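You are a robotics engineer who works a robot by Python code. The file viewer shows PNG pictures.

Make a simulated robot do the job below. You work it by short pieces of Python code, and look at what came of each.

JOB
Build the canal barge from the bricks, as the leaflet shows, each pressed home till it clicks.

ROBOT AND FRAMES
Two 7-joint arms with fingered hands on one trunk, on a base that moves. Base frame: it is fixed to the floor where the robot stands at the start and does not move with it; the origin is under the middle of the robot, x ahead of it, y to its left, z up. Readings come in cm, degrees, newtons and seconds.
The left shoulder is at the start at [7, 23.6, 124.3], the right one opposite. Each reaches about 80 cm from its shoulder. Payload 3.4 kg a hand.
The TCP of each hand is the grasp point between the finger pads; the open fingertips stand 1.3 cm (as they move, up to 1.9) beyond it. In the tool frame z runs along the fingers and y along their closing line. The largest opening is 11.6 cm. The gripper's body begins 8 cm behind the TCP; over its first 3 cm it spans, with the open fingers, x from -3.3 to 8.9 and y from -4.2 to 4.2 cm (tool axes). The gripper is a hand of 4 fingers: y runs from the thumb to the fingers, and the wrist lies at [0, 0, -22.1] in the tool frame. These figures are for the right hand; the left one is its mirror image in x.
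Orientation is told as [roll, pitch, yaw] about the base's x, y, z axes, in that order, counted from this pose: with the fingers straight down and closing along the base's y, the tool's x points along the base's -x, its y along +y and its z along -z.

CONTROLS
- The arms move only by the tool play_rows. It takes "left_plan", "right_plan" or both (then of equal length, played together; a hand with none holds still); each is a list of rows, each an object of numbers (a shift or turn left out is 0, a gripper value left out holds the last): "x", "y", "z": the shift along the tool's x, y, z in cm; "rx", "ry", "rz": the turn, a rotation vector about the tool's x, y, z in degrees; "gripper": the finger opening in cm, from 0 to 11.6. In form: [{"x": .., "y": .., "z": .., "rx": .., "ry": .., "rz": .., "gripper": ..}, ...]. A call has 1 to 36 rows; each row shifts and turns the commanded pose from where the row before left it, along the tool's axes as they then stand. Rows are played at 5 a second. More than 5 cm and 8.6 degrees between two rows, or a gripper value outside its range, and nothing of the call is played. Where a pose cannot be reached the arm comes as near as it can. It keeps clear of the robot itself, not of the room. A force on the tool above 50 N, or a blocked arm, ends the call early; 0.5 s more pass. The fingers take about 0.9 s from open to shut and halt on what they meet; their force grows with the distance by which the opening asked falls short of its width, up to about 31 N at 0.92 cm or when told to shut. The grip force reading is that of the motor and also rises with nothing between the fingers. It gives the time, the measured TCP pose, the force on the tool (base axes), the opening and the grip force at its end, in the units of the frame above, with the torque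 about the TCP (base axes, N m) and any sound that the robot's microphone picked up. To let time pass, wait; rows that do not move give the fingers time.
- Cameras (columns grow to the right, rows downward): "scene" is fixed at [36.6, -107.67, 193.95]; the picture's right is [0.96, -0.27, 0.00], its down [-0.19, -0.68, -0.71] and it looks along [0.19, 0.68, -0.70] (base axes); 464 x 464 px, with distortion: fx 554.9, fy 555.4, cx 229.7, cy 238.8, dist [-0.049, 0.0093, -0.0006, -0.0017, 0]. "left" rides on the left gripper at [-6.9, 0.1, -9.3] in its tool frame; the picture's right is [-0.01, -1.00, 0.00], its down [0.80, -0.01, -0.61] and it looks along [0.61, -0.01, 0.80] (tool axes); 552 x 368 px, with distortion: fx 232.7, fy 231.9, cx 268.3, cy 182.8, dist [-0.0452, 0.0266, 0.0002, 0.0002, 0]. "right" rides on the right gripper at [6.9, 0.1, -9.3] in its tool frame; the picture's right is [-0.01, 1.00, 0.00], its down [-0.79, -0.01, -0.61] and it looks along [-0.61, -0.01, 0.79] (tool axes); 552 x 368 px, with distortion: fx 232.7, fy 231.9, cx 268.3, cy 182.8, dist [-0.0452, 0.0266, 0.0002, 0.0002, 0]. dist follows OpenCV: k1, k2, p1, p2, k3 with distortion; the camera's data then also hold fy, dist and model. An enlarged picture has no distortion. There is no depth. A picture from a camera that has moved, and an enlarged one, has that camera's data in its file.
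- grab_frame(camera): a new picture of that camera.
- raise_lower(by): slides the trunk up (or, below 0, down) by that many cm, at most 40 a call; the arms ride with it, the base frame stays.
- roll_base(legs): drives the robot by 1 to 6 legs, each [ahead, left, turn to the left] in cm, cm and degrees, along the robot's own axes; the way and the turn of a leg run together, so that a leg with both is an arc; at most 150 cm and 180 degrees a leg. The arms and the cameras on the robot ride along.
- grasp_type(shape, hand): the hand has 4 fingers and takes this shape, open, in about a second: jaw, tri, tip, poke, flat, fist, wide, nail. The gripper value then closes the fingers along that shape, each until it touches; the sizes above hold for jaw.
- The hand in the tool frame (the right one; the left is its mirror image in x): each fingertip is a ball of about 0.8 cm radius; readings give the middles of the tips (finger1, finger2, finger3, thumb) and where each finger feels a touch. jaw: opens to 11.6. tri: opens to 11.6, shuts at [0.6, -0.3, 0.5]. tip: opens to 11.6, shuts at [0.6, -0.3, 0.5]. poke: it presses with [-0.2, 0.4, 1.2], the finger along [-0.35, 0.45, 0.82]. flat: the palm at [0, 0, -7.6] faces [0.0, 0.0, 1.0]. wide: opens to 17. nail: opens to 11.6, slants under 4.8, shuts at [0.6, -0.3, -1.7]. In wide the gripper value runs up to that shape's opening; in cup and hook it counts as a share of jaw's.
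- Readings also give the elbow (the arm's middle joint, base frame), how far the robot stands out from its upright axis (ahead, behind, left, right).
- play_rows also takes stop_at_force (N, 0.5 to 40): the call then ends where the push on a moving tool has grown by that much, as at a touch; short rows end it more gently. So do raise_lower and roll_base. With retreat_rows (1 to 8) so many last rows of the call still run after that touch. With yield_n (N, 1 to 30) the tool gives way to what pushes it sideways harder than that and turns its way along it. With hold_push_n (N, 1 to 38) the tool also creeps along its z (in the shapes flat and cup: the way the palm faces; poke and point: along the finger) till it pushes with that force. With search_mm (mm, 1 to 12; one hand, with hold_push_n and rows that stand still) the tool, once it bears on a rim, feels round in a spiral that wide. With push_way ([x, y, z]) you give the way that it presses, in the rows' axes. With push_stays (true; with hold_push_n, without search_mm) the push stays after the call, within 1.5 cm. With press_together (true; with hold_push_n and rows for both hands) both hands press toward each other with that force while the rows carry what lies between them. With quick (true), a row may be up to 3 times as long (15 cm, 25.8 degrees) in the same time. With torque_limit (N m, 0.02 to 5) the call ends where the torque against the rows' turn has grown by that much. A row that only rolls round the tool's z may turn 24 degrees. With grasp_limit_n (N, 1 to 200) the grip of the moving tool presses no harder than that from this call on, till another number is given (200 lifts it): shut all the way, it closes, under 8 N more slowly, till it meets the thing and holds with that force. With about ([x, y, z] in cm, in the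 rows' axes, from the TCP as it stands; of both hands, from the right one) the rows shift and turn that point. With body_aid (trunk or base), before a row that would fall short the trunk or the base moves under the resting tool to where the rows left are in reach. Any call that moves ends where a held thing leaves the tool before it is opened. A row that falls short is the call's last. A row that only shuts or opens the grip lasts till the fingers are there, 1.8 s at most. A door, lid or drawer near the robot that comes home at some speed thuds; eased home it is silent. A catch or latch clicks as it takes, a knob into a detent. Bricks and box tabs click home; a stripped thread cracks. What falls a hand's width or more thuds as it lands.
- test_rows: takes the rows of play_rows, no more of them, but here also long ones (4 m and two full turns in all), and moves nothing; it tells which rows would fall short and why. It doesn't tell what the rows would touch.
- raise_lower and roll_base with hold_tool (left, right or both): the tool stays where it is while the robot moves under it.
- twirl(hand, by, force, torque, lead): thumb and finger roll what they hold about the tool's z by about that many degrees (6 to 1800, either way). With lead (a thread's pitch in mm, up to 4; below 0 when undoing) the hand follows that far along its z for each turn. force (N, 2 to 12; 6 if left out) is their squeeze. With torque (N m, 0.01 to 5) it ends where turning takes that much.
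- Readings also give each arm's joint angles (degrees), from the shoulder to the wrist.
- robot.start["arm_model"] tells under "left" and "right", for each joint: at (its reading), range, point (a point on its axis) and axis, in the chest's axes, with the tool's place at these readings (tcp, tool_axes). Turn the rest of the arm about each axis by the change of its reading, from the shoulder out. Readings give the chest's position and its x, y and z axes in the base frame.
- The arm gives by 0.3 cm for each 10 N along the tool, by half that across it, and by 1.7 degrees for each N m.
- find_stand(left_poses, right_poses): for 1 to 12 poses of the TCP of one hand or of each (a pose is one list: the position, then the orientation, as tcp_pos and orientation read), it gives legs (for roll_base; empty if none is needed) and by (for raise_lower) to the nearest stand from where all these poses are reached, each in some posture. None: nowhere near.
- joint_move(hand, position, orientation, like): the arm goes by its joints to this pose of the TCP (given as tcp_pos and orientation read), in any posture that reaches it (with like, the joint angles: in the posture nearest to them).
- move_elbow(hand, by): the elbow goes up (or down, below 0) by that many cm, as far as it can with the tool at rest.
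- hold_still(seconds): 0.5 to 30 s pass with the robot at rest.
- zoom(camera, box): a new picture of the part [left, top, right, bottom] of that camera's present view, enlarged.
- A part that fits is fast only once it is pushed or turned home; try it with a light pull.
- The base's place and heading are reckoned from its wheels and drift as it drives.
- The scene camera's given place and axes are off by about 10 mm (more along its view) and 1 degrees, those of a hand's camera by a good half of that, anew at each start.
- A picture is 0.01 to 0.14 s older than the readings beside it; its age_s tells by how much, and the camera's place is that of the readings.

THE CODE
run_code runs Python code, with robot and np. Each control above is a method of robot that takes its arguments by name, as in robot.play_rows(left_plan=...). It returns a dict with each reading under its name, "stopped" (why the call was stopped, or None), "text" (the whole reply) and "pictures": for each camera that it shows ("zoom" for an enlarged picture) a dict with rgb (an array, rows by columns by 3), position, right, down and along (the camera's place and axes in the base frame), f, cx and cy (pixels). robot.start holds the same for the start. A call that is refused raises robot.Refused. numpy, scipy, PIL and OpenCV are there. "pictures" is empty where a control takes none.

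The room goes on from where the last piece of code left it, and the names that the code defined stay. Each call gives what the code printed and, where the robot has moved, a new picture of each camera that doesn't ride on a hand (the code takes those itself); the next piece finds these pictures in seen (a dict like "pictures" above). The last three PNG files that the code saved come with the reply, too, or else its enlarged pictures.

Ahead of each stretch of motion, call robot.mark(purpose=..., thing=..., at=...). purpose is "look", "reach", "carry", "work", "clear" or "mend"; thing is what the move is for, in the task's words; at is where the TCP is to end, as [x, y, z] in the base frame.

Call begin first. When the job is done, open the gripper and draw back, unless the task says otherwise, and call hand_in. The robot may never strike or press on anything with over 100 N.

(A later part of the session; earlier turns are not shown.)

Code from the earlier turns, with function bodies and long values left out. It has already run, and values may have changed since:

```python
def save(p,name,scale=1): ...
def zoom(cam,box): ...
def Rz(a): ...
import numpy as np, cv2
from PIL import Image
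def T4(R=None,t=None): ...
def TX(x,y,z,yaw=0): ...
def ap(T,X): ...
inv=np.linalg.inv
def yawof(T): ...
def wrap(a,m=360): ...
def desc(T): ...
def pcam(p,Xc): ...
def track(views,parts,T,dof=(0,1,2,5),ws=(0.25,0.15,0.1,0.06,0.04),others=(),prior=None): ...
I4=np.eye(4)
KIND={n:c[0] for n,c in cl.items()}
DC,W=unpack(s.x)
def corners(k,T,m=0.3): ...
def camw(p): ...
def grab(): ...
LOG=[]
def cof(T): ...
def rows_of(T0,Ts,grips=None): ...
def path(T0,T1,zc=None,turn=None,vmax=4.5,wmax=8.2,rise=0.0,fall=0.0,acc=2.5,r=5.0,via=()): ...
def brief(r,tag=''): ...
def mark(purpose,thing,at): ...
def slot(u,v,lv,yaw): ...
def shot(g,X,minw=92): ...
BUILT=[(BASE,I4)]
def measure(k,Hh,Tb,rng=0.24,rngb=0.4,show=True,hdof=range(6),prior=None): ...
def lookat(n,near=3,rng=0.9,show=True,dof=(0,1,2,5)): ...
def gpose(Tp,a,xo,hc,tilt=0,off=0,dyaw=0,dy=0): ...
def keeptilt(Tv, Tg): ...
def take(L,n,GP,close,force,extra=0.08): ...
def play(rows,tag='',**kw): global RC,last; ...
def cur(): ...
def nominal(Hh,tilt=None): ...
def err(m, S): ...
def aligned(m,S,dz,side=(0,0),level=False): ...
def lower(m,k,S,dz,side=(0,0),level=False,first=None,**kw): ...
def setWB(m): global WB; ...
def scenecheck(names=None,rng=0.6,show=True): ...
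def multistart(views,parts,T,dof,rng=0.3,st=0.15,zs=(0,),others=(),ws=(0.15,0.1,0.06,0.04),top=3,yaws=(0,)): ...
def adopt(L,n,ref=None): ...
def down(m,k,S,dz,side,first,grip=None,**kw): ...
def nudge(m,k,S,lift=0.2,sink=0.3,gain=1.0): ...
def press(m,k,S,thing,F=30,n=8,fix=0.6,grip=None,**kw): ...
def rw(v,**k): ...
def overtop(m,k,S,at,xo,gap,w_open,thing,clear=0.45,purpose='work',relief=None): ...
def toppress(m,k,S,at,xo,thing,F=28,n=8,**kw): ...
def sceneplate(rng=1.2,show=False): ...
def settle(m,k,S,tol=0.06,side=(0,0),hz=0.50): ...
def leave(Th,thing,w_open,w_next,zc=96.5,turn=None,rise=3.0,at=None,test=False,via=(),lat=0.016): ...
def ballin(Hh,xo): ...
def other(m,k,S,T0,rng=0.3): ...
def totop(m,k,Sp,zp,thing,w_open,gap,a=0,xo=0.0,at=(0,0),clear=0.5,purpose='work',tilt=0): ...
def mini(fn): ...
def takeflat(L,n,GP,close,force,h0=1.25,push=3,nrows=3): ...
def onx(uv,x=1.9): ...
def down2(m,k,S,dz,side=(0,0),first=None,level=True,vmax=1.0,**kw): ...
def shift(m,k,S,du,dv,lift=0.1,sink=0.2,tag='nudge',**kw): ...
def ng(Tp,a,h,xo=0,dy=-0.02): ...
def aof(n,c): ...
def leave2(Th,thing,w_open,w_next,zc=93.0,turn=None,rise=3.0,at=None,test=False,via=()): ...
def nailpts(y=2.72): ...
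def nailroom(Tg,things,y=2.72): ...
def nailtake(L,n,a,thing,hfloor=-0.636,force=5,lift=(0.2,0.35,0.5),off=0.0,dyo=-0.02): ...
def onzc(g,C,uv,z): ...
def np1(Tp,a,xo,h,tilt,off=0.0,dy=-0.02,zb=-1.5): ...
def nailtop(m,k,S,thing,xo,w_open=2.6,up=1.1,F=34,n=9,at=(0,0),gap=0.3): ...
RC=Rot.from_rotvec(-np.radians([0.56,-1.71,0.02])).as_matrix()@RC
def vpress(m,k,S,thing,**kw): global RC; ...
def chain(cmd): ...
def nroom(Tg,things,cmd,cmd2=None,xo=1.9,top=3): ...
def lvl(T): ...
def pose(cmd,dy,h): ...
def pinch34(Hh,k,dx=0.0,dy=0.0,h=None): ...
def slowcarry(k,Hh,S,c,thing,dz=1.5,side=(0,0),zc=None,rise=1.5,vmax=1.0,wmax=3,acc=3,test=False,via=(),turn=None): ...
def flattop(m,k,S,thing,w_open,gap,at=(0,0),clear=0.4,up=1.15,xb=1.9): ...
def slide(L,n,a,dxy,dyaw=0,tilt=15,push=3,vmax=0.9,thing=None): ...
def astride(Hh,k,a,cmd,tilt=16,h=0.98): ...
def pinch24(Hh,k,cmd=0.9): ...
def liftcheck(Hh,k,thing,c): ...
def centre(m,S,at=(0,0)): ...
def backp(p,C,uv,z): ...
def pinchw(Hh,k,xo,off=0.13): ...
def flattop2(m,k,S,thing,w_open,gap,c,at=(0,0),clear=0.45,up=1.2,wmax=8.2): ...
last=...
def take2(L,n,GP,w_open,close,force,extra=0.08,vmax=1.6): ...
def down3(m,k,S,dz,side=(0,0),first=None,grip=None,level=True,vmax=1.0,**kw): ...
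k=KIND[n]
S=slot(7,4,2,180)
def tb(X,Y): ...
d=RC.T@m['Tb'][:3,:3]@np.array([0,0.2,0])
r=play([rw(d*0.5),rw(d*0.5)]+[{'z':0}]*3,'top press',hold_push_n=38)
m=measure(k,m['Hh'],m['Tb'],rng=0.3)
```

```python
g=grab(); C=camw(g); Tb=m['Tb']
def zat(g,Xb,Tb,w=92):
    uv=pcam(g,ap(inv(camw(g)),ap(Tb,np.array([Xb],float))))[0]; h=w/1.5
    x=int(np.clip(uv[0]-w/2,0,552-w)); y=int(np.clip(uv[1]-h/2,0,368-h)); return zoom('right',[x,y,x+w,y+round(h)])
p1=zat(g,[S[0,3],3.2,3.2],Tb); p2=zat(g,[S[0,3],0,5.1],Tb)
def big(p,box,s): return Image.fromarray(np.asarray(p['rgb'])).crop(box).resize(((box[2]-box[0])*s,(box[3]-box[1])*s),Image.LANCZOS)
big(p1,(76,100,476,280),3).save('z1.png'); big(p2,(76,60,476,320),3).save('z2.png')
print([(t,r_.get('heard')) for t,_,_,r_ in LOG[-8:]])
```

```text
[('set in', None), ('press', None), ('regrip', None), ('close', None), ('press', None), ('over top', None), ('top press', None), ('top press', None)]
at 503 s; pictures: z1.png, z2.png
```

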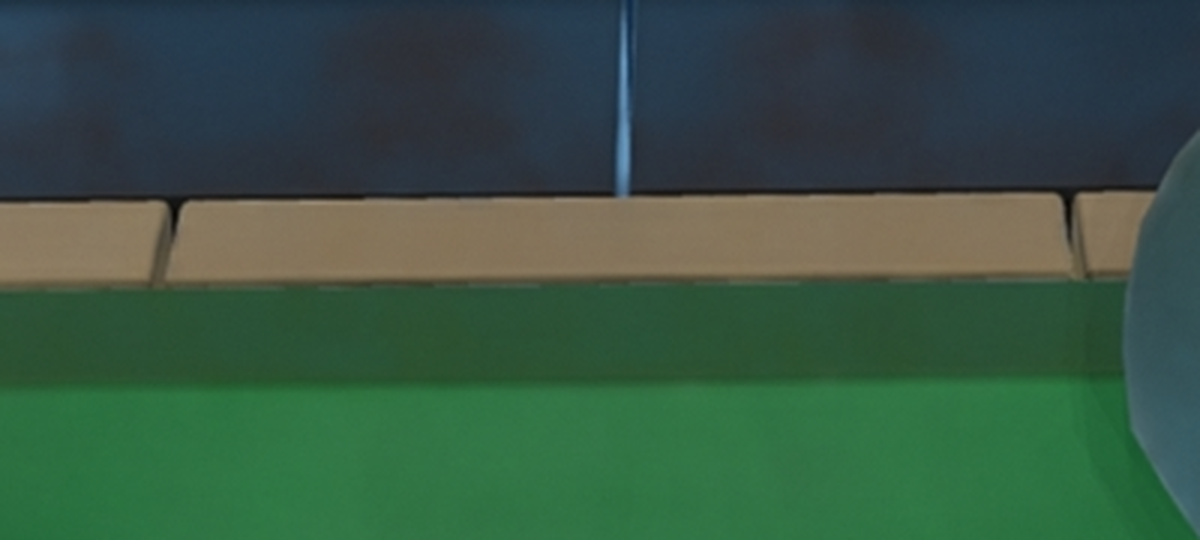

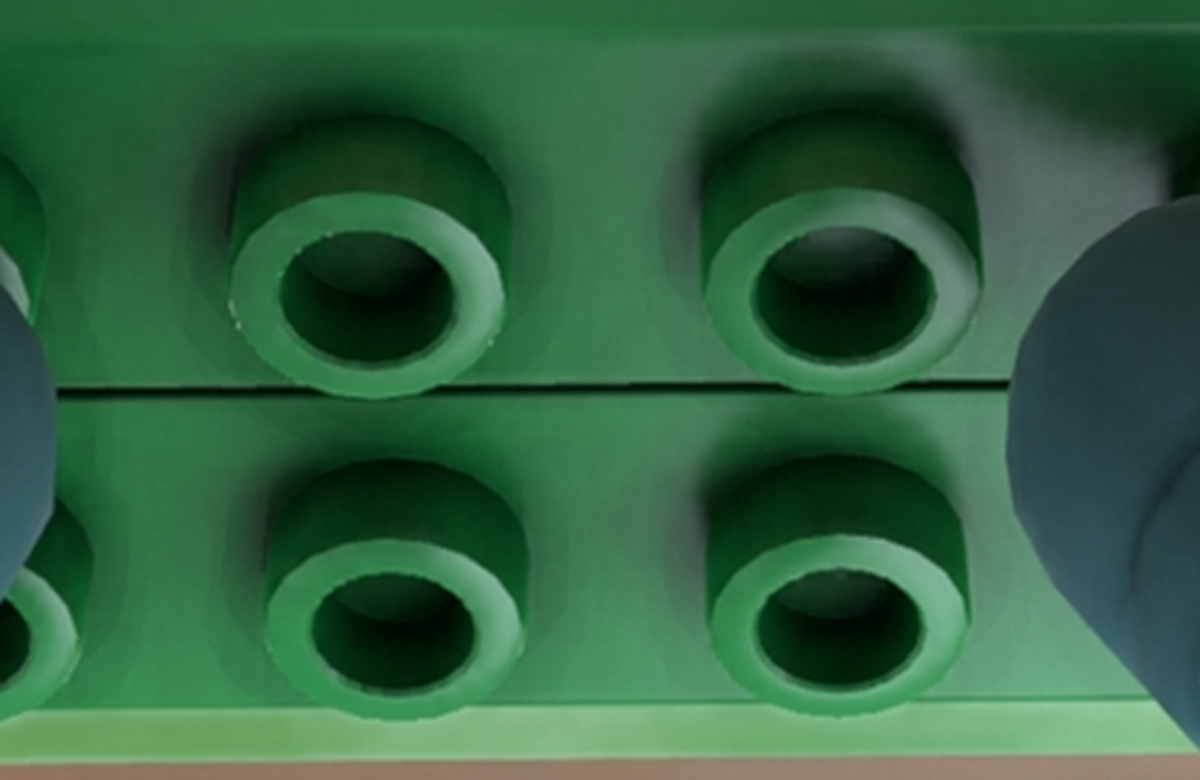

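```python
w=RC.T@np.array([0,0,-1.]); d=RC.T@m['Tb'][:3,:3]@np.array([0.08,0.08,0])
r=play([rw(w*0.1+d*0.5,gripper=2.7),rw(w*0.1+d*0.5),{'z':0},{'z':0}],'top press')
m=measure(k,m['Hh'],m['Tb'],rng=0.3); print('  error',desc(err(m,S)),r['right_fingertips'])
```

```text
top press t 504.4 stopped None | tcp [93.3, -41.98, 92.45] [0.5, 0.7, -166.6] F [-1.1, 0.9, 32.6] Tq [-0.54, 0.57, -0.11] gap 2.83 grip 0.1 q [74, 129, -94, 82, -78, 75, -88]
     {'right_mean force': [-1.75, 0.57, 30.02], 'right_touch': [None, [-1.92, 1.69, 1.05], [-2.05, -2.22, 1.06], None], "right joints allow a turn about the tool's z of": [330.0, -80.0]}
  held pos [-1.601  0.59   3.225] yaw -90.06 tilt [0.79 0.81] {'n': 180, 'inl': 0.75, 'med': 0.41} | plate pos [ 90.423 -43.359  86.046] yaw -76.33 tilt [ 0.1  -0.08] {'n': 1793, 'inl': 0.89, 'med': 0.27}
  error pos [-0.007  0.023  0.035] yaw -0.03 tilt [0.26 0.17] [[1.97, 2.05, 0.39], [-1.92, 1.69, 0.39], [-1.98, -2.51, 0.59], [1.93, -2.21, 0.38]]
at 504 s; pictures: scene, o1.png
```

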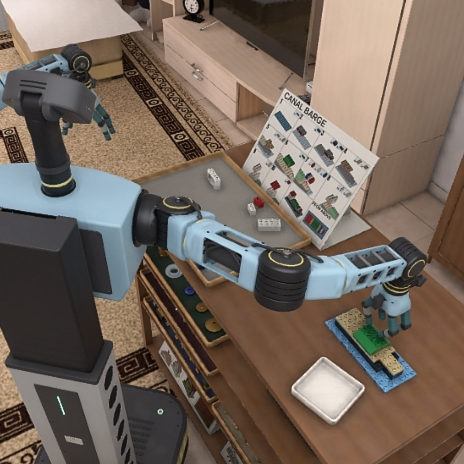

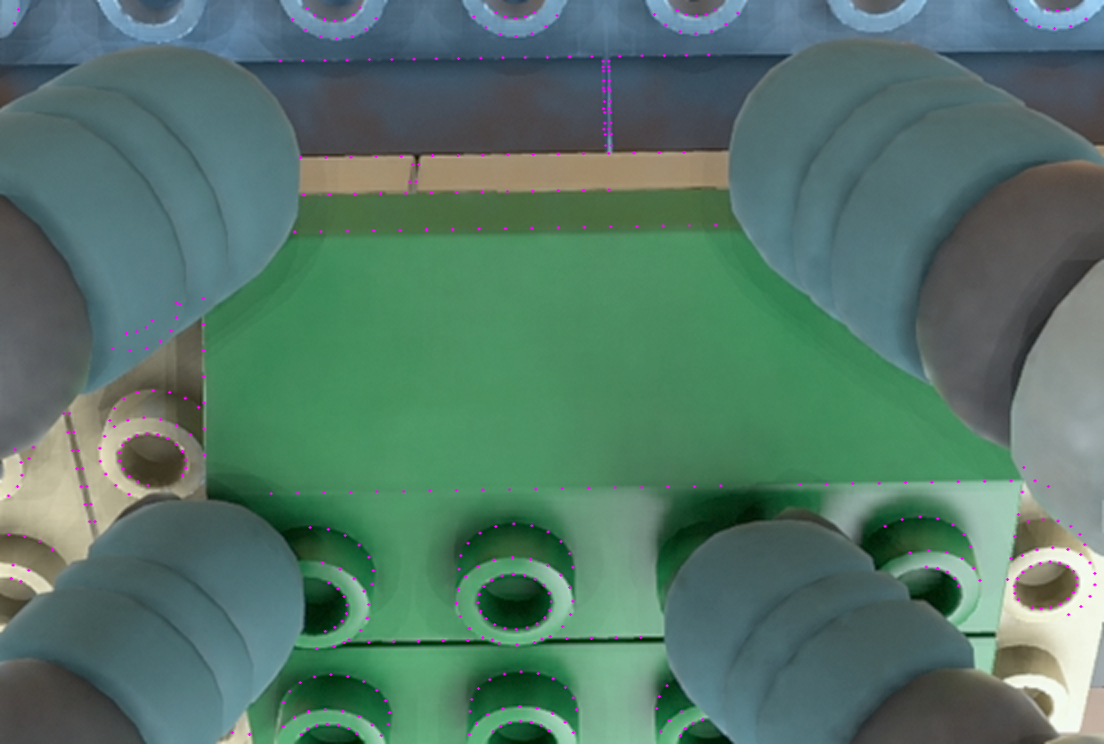

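```python
r_=robot.grab_frame(camera='right'); print({a:b for a,b in r_.items() if a!='pictures'})
r_=robot.zoom(camera='right',box=[200,150,350,250]); print({a:b for a,b in r_.items() if a!='pictures'})
print(LOG[-3][3]['text'][-600:])
```

```text
{'stopped': None, 'text': 'taken', 'taken': ''}
{'stopped': None, 'text': '3.65 times; it has an f, cx and cy of its own', '3.65 times; it has an f, cx and cy of its own': ''}
t_shape: jaw
right_fingertips: [[1.93, 2.38, 0.52], [-1.95, 2.06, 0.32], [-2.02, -2.06, 0.48], [1.97, -2.36, 0.39]]
right_touch: [-, [-1.89, 2.12, 1.24], [-1.83, -2.23, 1.31], -]
right_joint angles: [73.6, 129.4, -93.0, 83.0, -78.0, 75.2, -88.7]
right_elbow: [63.42, -46.15, 121.71]
right joints allow a turn about the tool's z of: [330.0, -80.0]
trunk travel left (down, up): [-68.5, 25.5]
robot x, y, heading: [25.38, -18.11, 63.4]
stands out: [63.8, 26.5, 41.3, 79.2]
chest position: [25.44, -19.35, 117.87]
chest axes: [[0.4506, 0.8927, 0.0077], [-0.8927, 0.4506, 0.0046], [0.0007, -0.0089, 1.0]]
at 504 s; pictures: 1103_zoom.png
```

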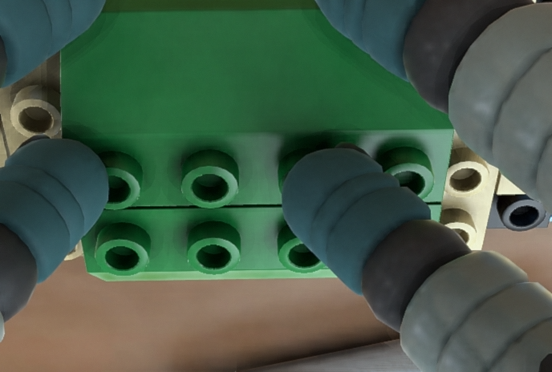

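```python
F=np.array(last['right_contact_force']); u=RC.T@np.array([0,0,1.])
mark('clear','green slope',np.array(last['right_tcp_pos'])+[0,0,1.3])
r=play([rw(u*0.036*F[2]),rw(u*0.7),rw(u*0.6,gripper=7.3),{'z':0},{'z':0}],'off')
m=measure(k,TX(0,0,1.2)@m['Hh'],m['Tb'],rng=0.4); print('  error',desc(err(m,S)),r['right_fingertips'])
def fitall(m,items,reps=1,dof=range(6)):
    g=m['g']; C=m['C']; Tb=m['Tb']; allp=[(k_,Tb@S_) for k_,S_ in BUILT]+[(k_,Tb@S_) for k_,S_ in items if not any(S_ is s for _,s in BUILT)]
    for k_,S_ in items:
        X=corners(k_,Tb@S_,0.2); cx=X.mean(0); ax=(Tb@S_)[:3,0]; t=(X-cx)@ax
        ps=[shot(g,np.r_[X[t*s>0],X[t*s>0]-np.outer(t[t*s>0],ax)]) for s in(1,-1)]
        oth=[(a,b) for a,b in allp if not np.allclose(b,Tb@S_)]
        T,info,M=track([(p,C) for p in ps if p is not None],[(k_,I4)],Tb@S_,dof=dof,ws=(0.1,0.06,0.04,0.03,0.02),others=oth)
        E=inv(Tb@T4(None,S_[:3,3]))@T@TX(0,0,0,-yawof(S_)); print('   ',k_,S_[:3,3].round(1),desc(E),info['n'],info['inl'],info['med'])
for dof in(range(6),(0,2,3,4,5),(2,)):
    print(list(dof)); fitall(m,[BUILT[-1],(k,S)],dof=dof)
```

```text
off t 505.9 stopped None | tcp [93.55, -42.08, 93.74] [-0.3, 1.3, -166.3] F [0.0, 0.0, 0.2] Tq [-0.02, -0.02, -0.01] gap 7.32 grip 0.0 q [73, 131, -91, 84, -78, 76, -88]
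     {'right_mean force': [-0.08, 0.18, 0.3], "right joints allow a turn about the tool's z of": [330.0, -80.0]}
  held pos [-1.644  0.037  4.327] yaw -89.44 tilt [ 1.57 -0.18] {'n': 367, 'inl': 0.52, 'med': 0.46} | plate pos [ 90.558 -42.848  86.077] yaw -76.91 tilt [ 0.05 -0.12] {'n': 2223, 'inl': 0.62, 'med': 0.31}
  error pos [0.001 0.023 0.042] yaw -0.03 tilt [-0.07  0.29] [[1.94, 4.43, 0.53], [-1.88, 4.56, 0.42], [-1.85, -4.44, 0.46], [1.86, -4.43, 0.48]]
[0, 1, 2, 3, 4, 5]
    ('s', 4, 2) [ 0.  -1.6  3.2] pos [-0.011 -0.045  0.018] yaw -0.34 tilt [0.31 0.94] 441 0.47 0.52
    ('s', 4, 2) [0.  1.6 3.2] pos [-0.009  0.019  0.033] yaw -0.24 tilt [0.24 0.34] 507 0.51 0.49
[0, 2, 3, 4, 5]
    ('s', 4, 2) [ 0.  -1.6  3.2] pos [-0.041  0.     0.063] yaw -0.86 tilt [0.82 0.9 ] 459 0.46 0.51
    ('s', 4, 2) [0.  1.6 3.2] pos [0.001 0.    0.007] yaw -0.10 tilt [-0.05  0.38] 507 0.5 0.48
[2]
    ('s', 4, 2) [ 0.  -1.6  3.2] pos [-0.     0.     0.017] yaw 0.00 tilt [0. 0.] 464 0.39 0.53
    ('s', 4, 2) [0.  1.6 3.2] pos [ 0.     0.    -0.002] yaw 0.00 tilt [0. 0.] 507 0.48 0.67
at 506 s; pictures: scene, o1.png
```

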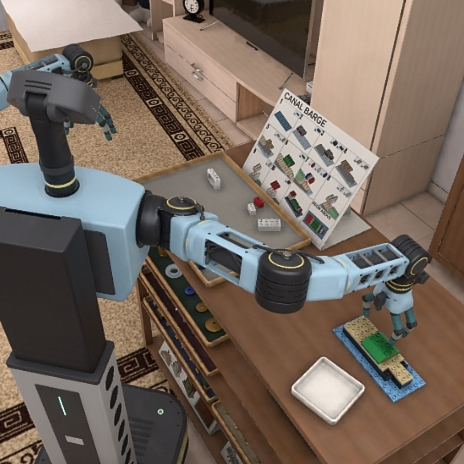

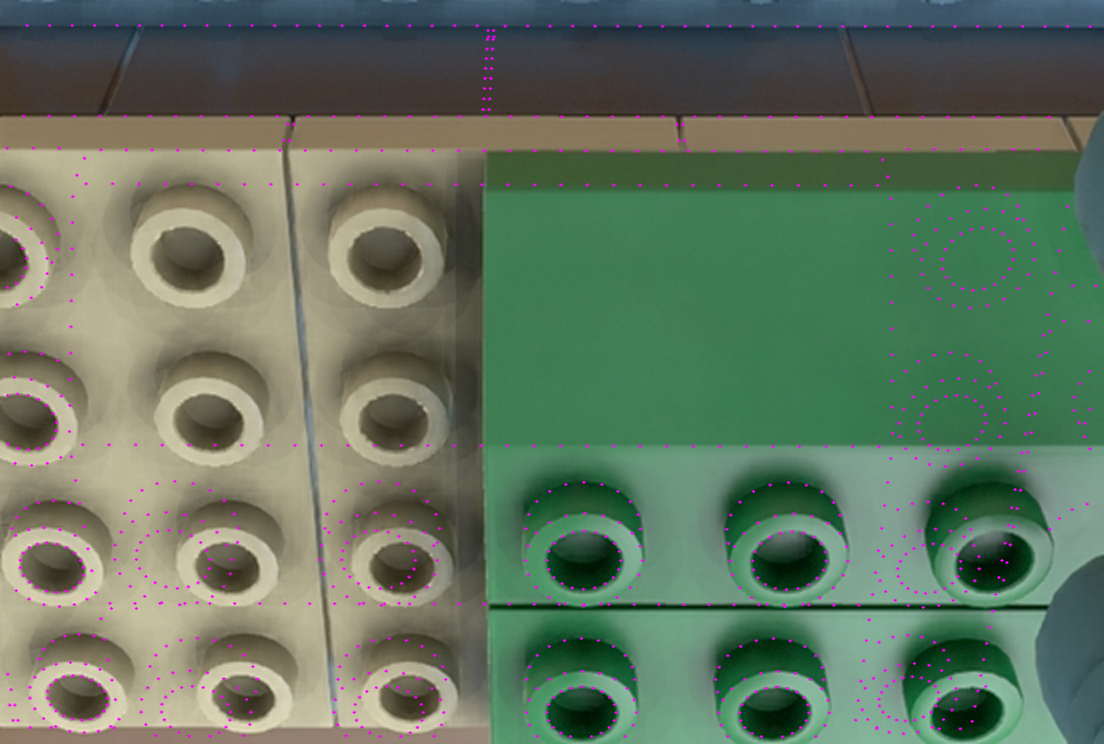

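```python
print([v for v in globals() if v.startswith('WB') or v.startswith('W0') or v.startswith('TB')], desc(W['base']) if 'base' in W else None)
BUILT.append((k,S))
Tb=m['Tb']@TX(3.2,0,0); WB=TX(*Tb[:3,3],yawof(Tb))
T_,info=sceneplate(rng=1.0,show=True)
BUILT.pop()
m=measure(k,inv(m['Tv'])@Tb@S,Tb,rng=0.3); print('  error',desc(err(m,S)))
for dof in(range(6),(0,2,3,4,5),(2,)):
    print(list(dof)); fitall(m,[BUILT[-1],(k,S)],dof=dof)
save(m['g'],'h.png',1.5)
```

```text
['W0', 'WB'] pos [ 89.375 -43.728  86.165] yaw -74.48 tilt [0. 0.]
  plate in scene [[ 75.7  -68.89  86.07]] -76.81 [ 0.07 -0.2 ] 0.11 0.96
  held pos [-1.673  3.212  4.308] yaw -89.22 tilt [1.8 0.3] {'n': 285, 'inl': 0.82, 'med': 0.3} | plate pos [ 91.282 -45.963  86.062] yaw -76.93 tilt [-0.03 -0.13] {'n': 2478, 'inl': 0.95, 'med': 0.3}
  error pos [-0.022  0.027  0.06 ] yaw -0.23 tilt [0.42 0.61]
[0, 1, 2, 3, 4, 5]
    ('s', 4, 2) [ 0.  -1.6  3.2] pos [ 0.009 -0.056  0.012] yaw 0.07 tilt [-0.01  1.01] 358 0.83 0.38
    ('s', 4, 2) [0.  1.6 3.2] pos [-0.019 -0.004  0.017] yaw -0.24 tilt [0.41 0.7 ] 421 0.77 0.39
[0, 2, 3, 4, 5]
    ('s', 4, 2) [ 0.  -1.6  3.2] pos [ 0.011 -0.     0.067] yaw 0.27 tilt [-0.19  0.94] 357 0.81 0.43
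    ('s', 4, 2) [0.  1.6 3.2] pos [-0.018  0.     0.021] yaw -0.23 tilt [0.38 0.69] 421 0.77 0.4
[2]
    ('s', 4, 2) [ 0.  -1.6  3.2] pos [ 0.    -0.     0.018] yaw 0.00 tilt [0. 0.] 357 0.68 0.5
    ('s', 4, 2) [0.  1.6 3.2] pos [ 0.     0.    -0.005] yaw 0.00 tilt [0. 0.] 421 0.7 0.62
at 506 s; pictures: s.png, o1.png, h.png
```

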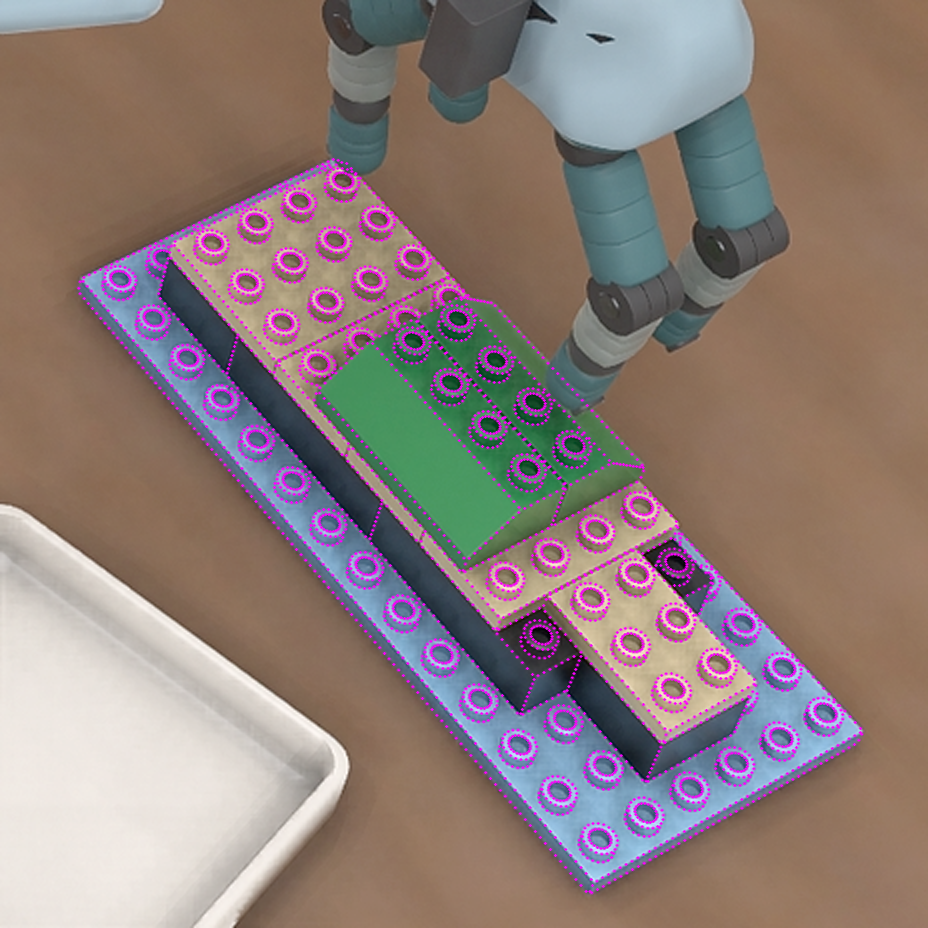

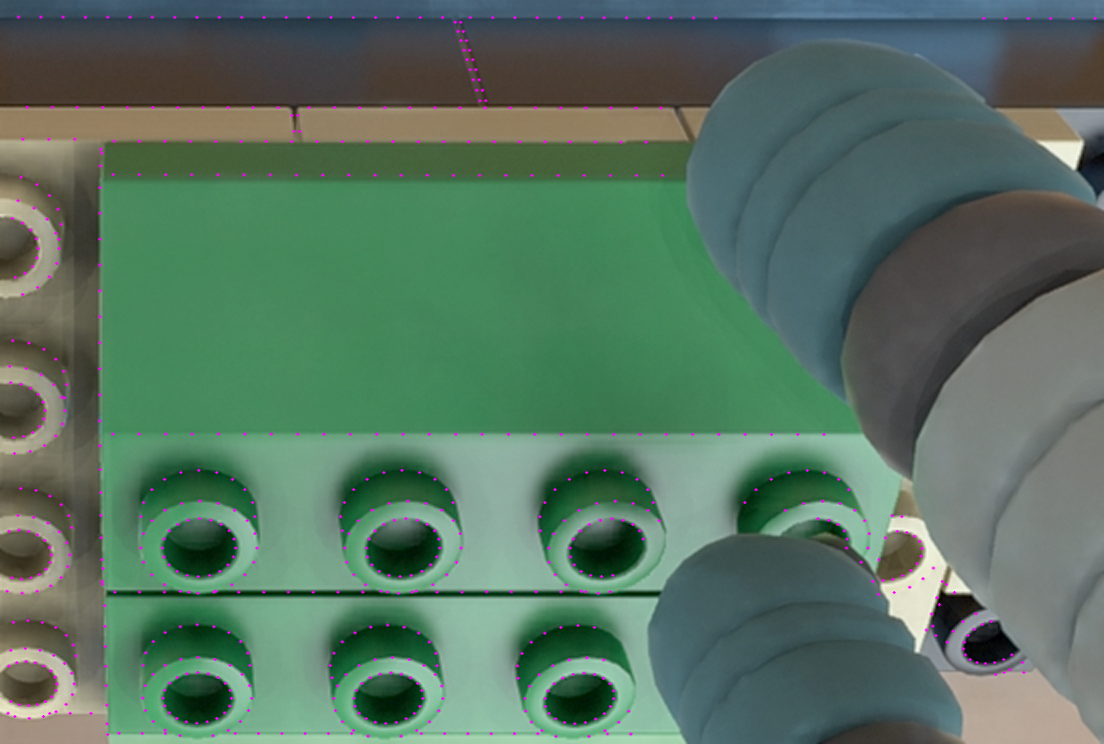

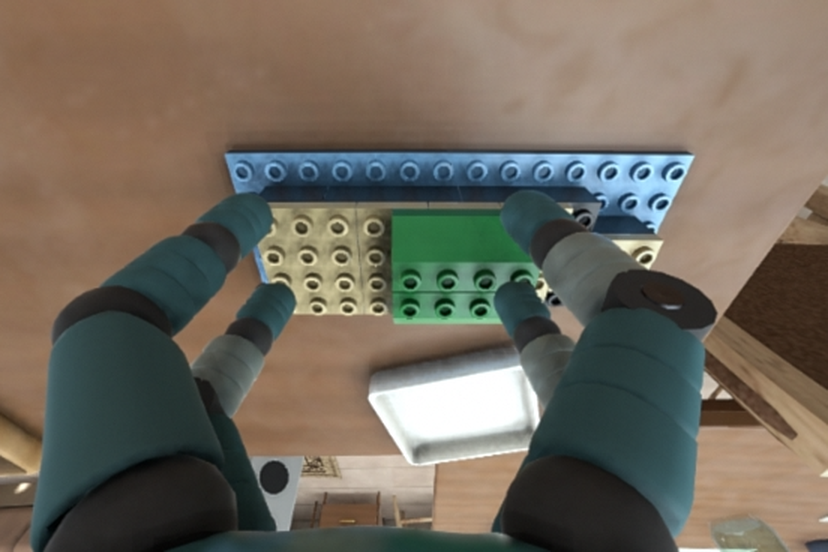

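```python
Tv=T4(RC,m['Tv'][:3,3]); Tbl=TX(*m['Tb'][:3,3],yawof(m['Tb']))
Tg=keeptilt(Tv,gpose(Tbl@S,a=-90,xo=-1.9,hc=1.62,tilt=0,off=-0.62,dy=-0.04))
mid=np.r_[Tg[:2,3],Tv[2,3]+0.1]; Ts=path(Tv,Tg,via=[Tv[:3,3]*0.3+mid*0.7,mid-[0,0,0.5]],vmax=1.3,acc=1.5)
print([ (ap(inv(Tbl@S)@T,[[-1.9,4.5,.45]]).round(2).tolist()) for T in Ts])
mark('mend','green slope',Tg[:3,3])
r=play(rows_of(Tv,Ts),'astride',grasp_limit_n=12)
m=measure(k,inv(Tg)@Tbl@S,m['Tb'],rng=0.4); print('  error',desc(err(m,S)),ballin(m['Hh'],-1.9))
```

```text
[[[-1.63, 0.33, 3.88]], [[-2.7, 0.43, 3.91]], [[-3.81, 0.53, 3.77]], [[-4.43, 0.59, 2.93]], [[-4.46, 0.61, 1.86]], [[-4.46, 0.61, 1.54]]]
astride t 507.6 stopped None | tcp [93.88, -45.12, 91.45] [-0.1, 1.0, -166.7] F [-0.4, 0.9, -1.0] Tq [-0.02, 0.01, -0.01] gap 7.28 grip 0.0 q [74, 129, -96, 78, -76, 73, -94]
     {"right joints allow a turn about the tool's z of": [330.0, -70.0]}
  held pos [-1.2    0.193  2.043] yaw -89.99 tilt [1.29 0.15] {'n': 357, 'inl': 0.78, 'med': 0.38} | plate pos [ 91.181 -46.063  85.936] yaw -76.87 tilt [-0.02  0.01] {'n': 1934, 'inl': 0.93, 'med': 0.27}
  error pos [-0.002  0.023  0.043] yaw 0.01 tilt [0.06 0.33] [0.18 0.76 1.53]
at 508 s; pictures: scene, o1.png
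```

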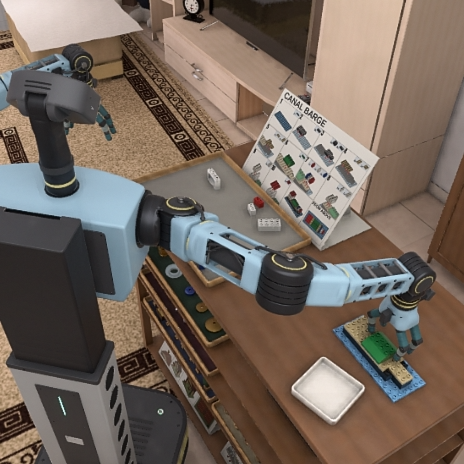

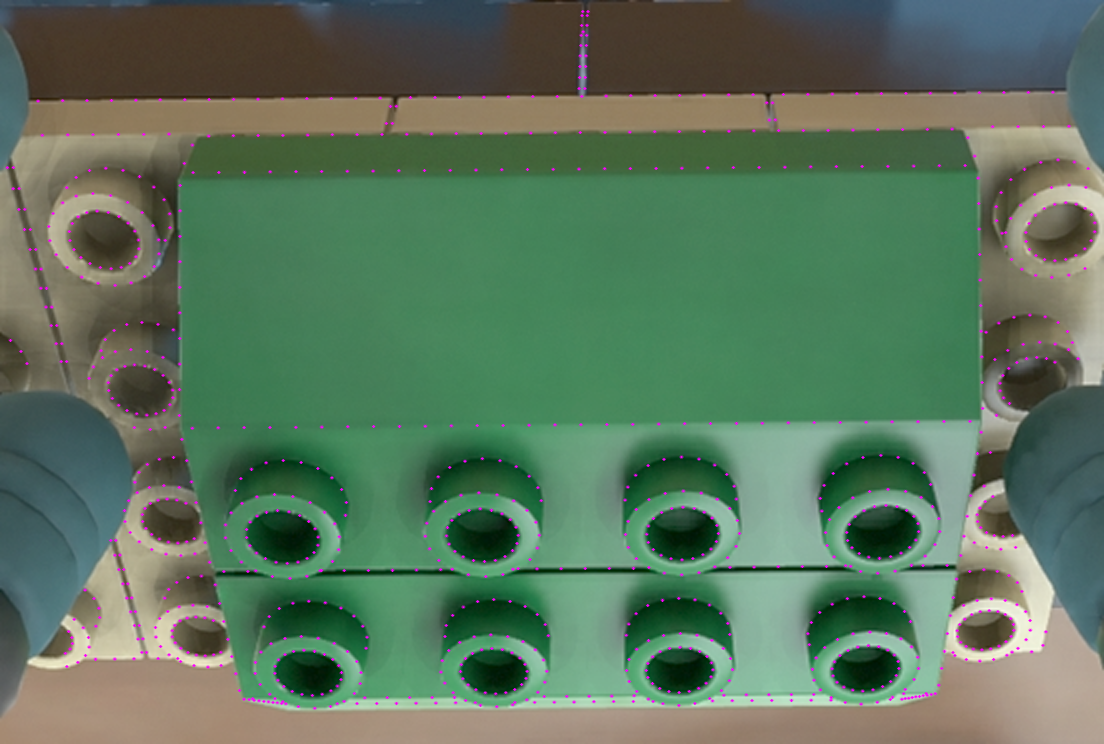

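```python
b=ballin(m['Hh'],-1.9); d=m['Hh'][:3,:3]@np.array([-b[0],0,1.42-b[2]]); u=RC.T@np.array([0,0,1.])
r=play([rw(d),{'gripper':3.4}],'close',grasp_limit_n=12)
for i in range(3):
    if r['right_grip_force']>8: break
    r=play([{'z':0}]*2,'close')
if r['right_grip_force']>8:
    r=play([rw(u*0.2),rw(u*0.25),rw(u*0.15),{'z':0},{'z':0},{'z':0}],'light pull')
    m=measure(k,T4(None,-d)@m['Hh'],T4(None,[0,0,0.3])@m['Tb'],rng=0.4,rngb=0.6); print('  error',desc(err(m,S)),ballin(m['Hh'],-1.9))
```

```text
close t 512.8 stopped None | tcp [94.09, -45.31, 91.34] [0.0, 1.1, -166.8] F [0.1, -0.8, -0.3] Tq [-0.03, -0.03, 0.04] gap 4.22 grip 12.2 q [74, 129, -96, 77, -76, 73, -94]
     {'right_touch': [None, [-1.9, 3.09, 0.55], [-1.83, -3.26, 0.51], None], "right joints allow a turn about the tool's z of": [330.0, -70.0]}
light pull t 514.2 stopped None | tcp [94.01, -45.46, 91.72] [-0.1, 1.1, -166.8] F [-0.3, -0.3, -0.9] Tq [0.02, -0.04, -0.01] gap 4.22 grip 11.9 q [74, 130, -96, 78, -76, 73, -94]
     {'right_mean force': [0.23, -0.42, -2.16], 'right_touch': [None, [-1.88, 3.09, 0.55], [-1.88, -3.15, 0.5], None], "right joints allow a turn about the tool's z of": [330.0, -70.0]}
  held pos [-1.223 -0.003  1.976] yaw -90.02 tilt [-1.26  0.11] {'n': 282, 'inl': 0.87, 'med': 0.4} | plate pos [ 91.546 -46.097  86.498] yaw -76.83 tilt [-2.52 -0.74] {'n': 1558, 'inl': 0.94, 'med': 0.28}
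  error pos [0.001 0.024 0.039] yaw 0.08 tilt [-0.04  0.32] [0.07 0.67 1.44]
at 516 s; pictures: scene, o1.png
```

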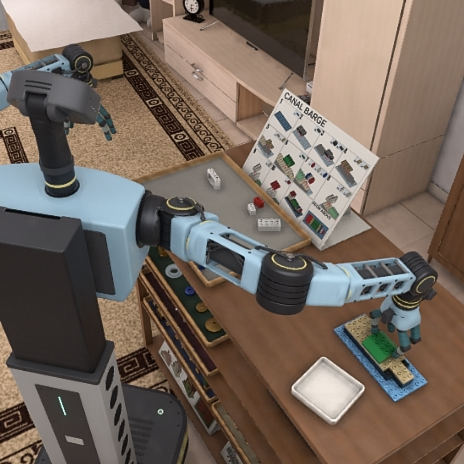

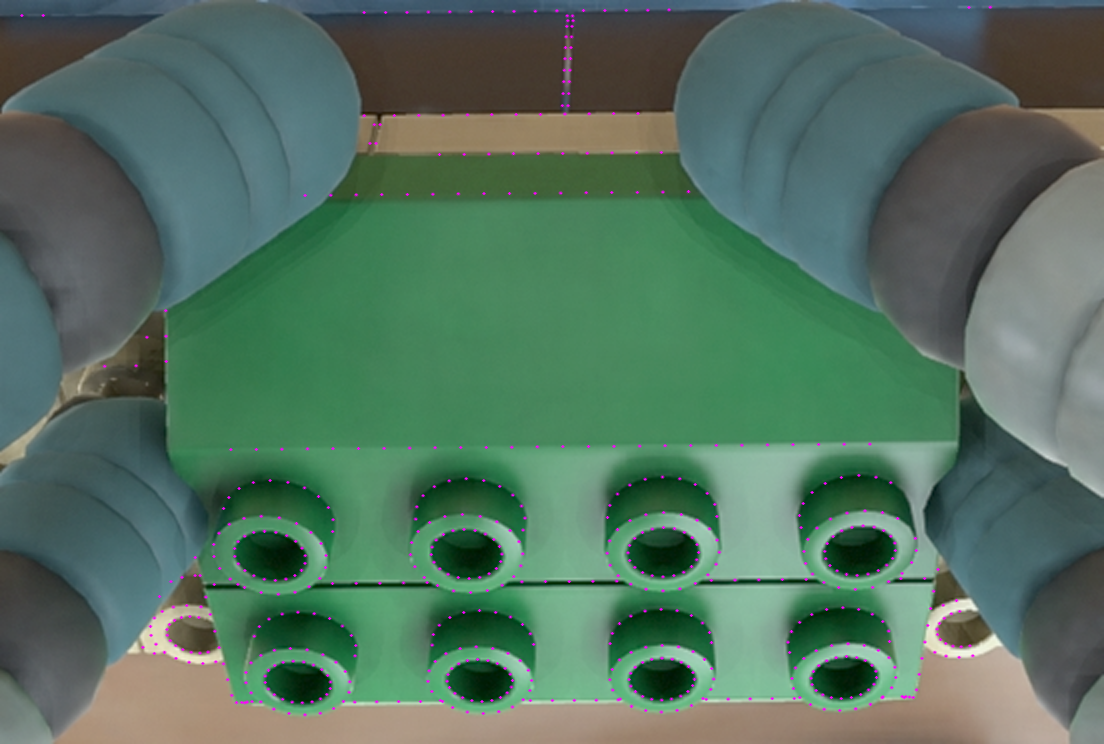

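```python
Tv=T4(RC,m['Tv'][:3,3]); Tb=m['Tb']; goal=np.array([90.1,-43.6]); 
D=T4(None,np.r_[goal,0])@T4(Rz(1.5))@T4(None,-np.r_[Tb[:2,3],0]); T1=D@Tv; T2=T4(None,[0,0,-0.58])@T1
Ts=path(Tv,T2,via=[T1[:3,3]],vmax=0.8,acc=1.5); mark('mend','canal barge',T2[:3,3])
r=play(rows_of(Tv,Ts),'set back')
Tb0=TX(goal[0],goal[1],86.05,yawof(Tb)+1.5)
m=measure(k,m['Hh'],Tb0,rng=0.3,rngb=0.6); print('  error',desc(err(m,S)),ballin(m['Hh'],-1.9))
```

```text
set back t 517.6 stopped None | tcp [92.59, -43.11, 91.33] [0.0, 1.3, -165.3] F [-0.2, -0.3, 1.6] Tq [-0.01, 0.04, -0.04] gap 4.19 grip 12.0 q [74, 132, -95, 86, -78, 72, -90]
     {'right_touch': [None, [-1.95, 3.14, 0.5], [-1.95, -3.19, 0.53], None], "right joints allow a turn about the tool's z of": [330.0, -80.0]}
  held pos [-1.293  0.021  1.976] yaw -90.05 tilt [ 1.67 -0.25] {'n': 275, 'inl': 0.85, 'med': 0.38} | plate pos [ 89.905 -43.757  86.066] yaw -75.74 tilt [ 0.02 -0.1 ] {'n': 1578, 'inl': 0.93, 'med': 0.27}
  error pos [0.013 0.028 0.051] yaw 0.45 tilt [-0.45  0.35] [0.03 0.68 1.4 ]
at 519 s; pictures: scene, o1.png
```

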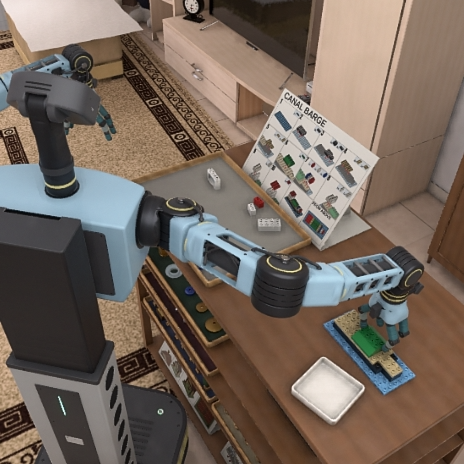

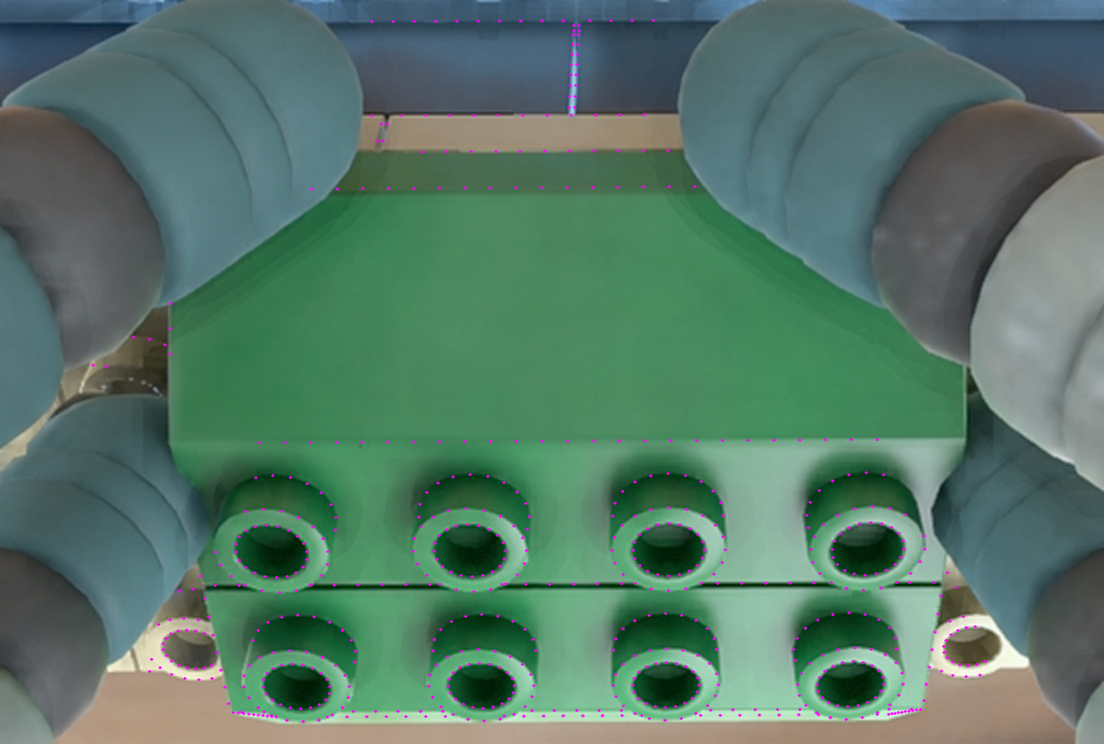

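```python
BUILT.append((k,S)); WB=TX(*m['Tb'][:2,3],86.05,yawof(m['Tb']))
n='bl'; k=KIND[n]; S=slot(10.5,3,2,90); a=aof(n,-23); GP=dict(a=a,xo=-1.9,hc=1.55,tilt=8,off=0.15,dy=-0.04)
Tg=gpose(W[n],**GP); Th=T4(None,[0,0,3.0])@Tg; print(a,cof(Tg),Tg[:3,3])
for v in([],[tb(72,-35)]):
    rows=leave(Th,'blue 1x2 brick',7.4,3.9,zc=94.5,rise=2.2,at=Tg[:3,3],via=v,test=True)
print(robot.find_stand(right_poses=[list(Tg[:3,3])+[0,0,wrap(yawof(Tg)+180)]])['text'])
```

```text
270 -22.647128339200606 [60.40616314 -7.43896547 88.87293968]
16 right hand would fall short: row 10, 11, 12, 13, 14, 15 (row 10: joint 4 at its end (1 is at the shoulder); short by 3.0 cm and 1.0 degrees; the last pose is in reach with the trunk moved by 15.0 cm; with body_aid the robot looks for a place from which the rows are in reach)
right fingertips at the last pose, as now bent (base frame): [[62.1, -9.1, 92.0], [58.2, -10.7, 91.0], [59.1, -3.3, 91.0], [62.6, -5.3, 91.8]]
16 right hand would fall short: row 12, 13, 14, 15 (row 12: joint 4 at its end (1 is at the shoulder); short by 3.4 cm and 2.0 degrees; the last pose is in reach with the trunk moved by 15.0 cm; with body_aid the robot looks for a place from which the rows are in reach)
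right fingertips at the last pose, as now bent (base frame): [[62.1, -9.1, 91.9], [58.2, -10.7, 91.0], [59.1, -3.3, 91.0], [62.6, -5.3, 91.7]]
legs: []
by: 10.0
at 521 s; pictures: scene
```

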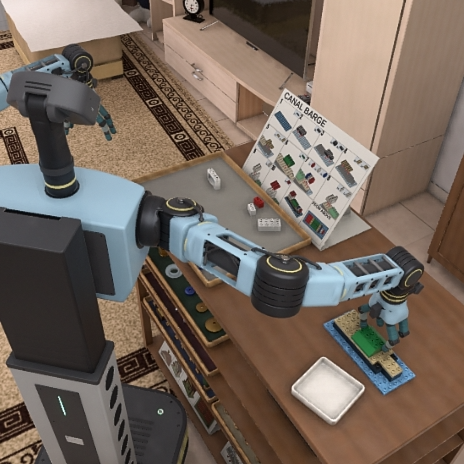

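```python
GP=dict(a=a,xo=-1.9,hc=1.55,tilt=0,off=0.15,dy=-0.04); Tg=gpose(W[n],**GP); Th=T4(None,[0,0,2.8])@Tg
mark('clear','canal barge',np.array(last['right_tcp_pos'])+[0,0,12])
r=play([{'gripper':7.4}],'open')
r=robot.raise_lower(by=12); last=r; brief(r,'trunk')
def goto(Th,thing,w0,w1,at=None,test=False,purpose='reach',**kw):
    T0=cur(); Ts=path(T0,Th,**kw); n_=len(Ts); rows=rows_of(T0,Ts,np.interp(np.arange(n_),[1,max(2,min(n_-3,7))],[w0,w1]))
    t=robot.test_rows(right_plan=rows)['text']
    if test or not t.startswith('every row'): print(len(rows),t); return False
    mark(purpose,thing,Th[:3,3] if at is None else at); play(rows,'to '+thing); return True
ok=goto(Th,'blue 1x2 brick',7.4,3.9,at=Tg[:3,3],via=[np.r_[Th[:2,3]*0.9+cur()[:2,3]*0.1,94.5]])
if ok: L=lookat(n); save(L['g'],'h.png',1.5)
```

```text
open t 522.5 stopped None | tcp [92.59, -43.1, 91.29] [0.1, 1.5, -165.2] F [-0.9, 0.1, 0.5] Tq [-0.03, -0.03, 0.0] gap 7.51 grip 0.1 q [74, 132, -95, 86, -78, 72, -90]
     {'right_mean force': [-0.07, -0.06, 0.52], "right joints allow a turn about the tool's z of": [330.0, -80.0]}
trunk t 524.7 stopped None | tcp [92.56, -43.04, 103.11] [0.1, 1.5, -165.2] F [-0.2, 0.2, -0.2] Tq [-0.01, -0.01, 0.01] gap 7.52 grip 0.1 q [74, 132, -96, 86, -78, 72, -90]
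14 right hand would fall short: row 10, 11, 12 (row 10: joint 4 at its end (1 is at the shoulder); short by 2.2 cm and 1.0 degrees; another posture of the arm reaches the last pose; with body_aid the robot looks for a place from which the rows are in reach)
right fingertips at the last pose, as now bent (base frame): [[61.9, -12.2, 91.0], [58.1, -11.7, 91.0], [59.2, -2.8, 91.0], [63.0, -3.3, 91.0]]
at 525 s; pictures: scene
```

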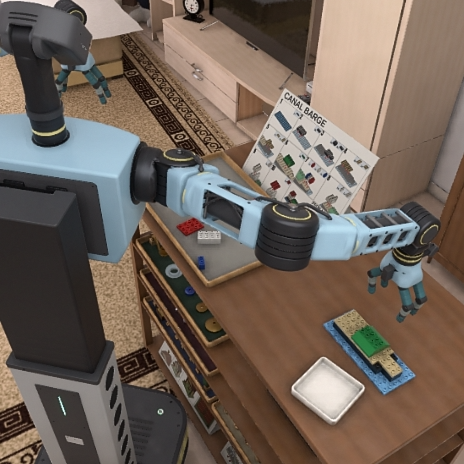

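```python
for v in([np.r_[tb(68,-27),93.0]],[np.r_[tb(66,-24),92.3]],[np.r_[tb(72,-28),93.0]]):
    goto(Th,'blue 1x2 brick',7.4,3.9,at=Tg[:3,3],via=v,test=True)
```

```text
15 every row is in reach
right fingertips at the last pose, as now bent (base frame): [[61.9, -12.2, 91.0], [58.1, -11.7, 91.0], [59.2, -2.7, 91.0], [63.0, -3.2, 91.0]]
15 every row is in reach
right fingertips at the last pose, as now bent (base frame): [[61.9, -12.2, 91.0], [58.1, -11.7, 91.0], [59.2, -2.8, 91.0], [63.0, -3.3, 91.0]]
15 every row is in reach
right fingertips at the last pose, as now bent (base frame): [[61.9, -12.2, 91.0], [58.1, -11.7, 91.0], [59.2, -2.8, 91.0], [63.0, -3.2, 91.0]]
at 525 s; pictures: scene
```

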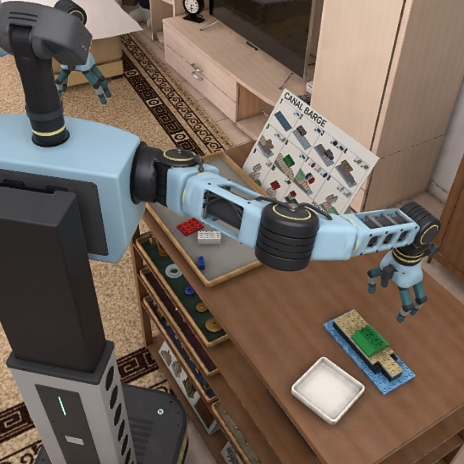

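```python
ok=goto(Th,'blue 1x2 brick',7.4,3.9,at=Tg[:3,3],via=[np.r_[tb(68,-27),93.0]])
if ok: L=lookat(n); save(L['g'],'h.png',1.5); print(last['right_elbow'],last['right_fingertips'])
```

```text
to blue 1x2 brick t 529.0 stopped None | tcp [60.59, -7.78, 91.48] [-0.1, -0.1, 172.7] F [-0.4, -0.6, 0.0] Tq [0.0, 0.01, 0.0] gap 3.81 grip 0.1 q [60, 82, -101, 141, -126, 70, 47]
     {"right joints allow a turn about the tool's z of": [120.0, -220.0]}
   bl in tool pos [-2.322 -0.431  4.866] yaw -90.14 tilt [-0.13 -0.06] moved [-0.05  0.17 -0.15] -0.05 {'n': 181, 'inl': 0.77, 'med': 0.4}
[75.94, -29.59, 125.97] [[2.01, 2.71, 0.39], [-1.96, 2.74, 0.55], [-1.84, -2.74, 0.51], [1.94, -2.76, 0.47]]
at 529 s; pictures: scene, o1.png, h.png
```

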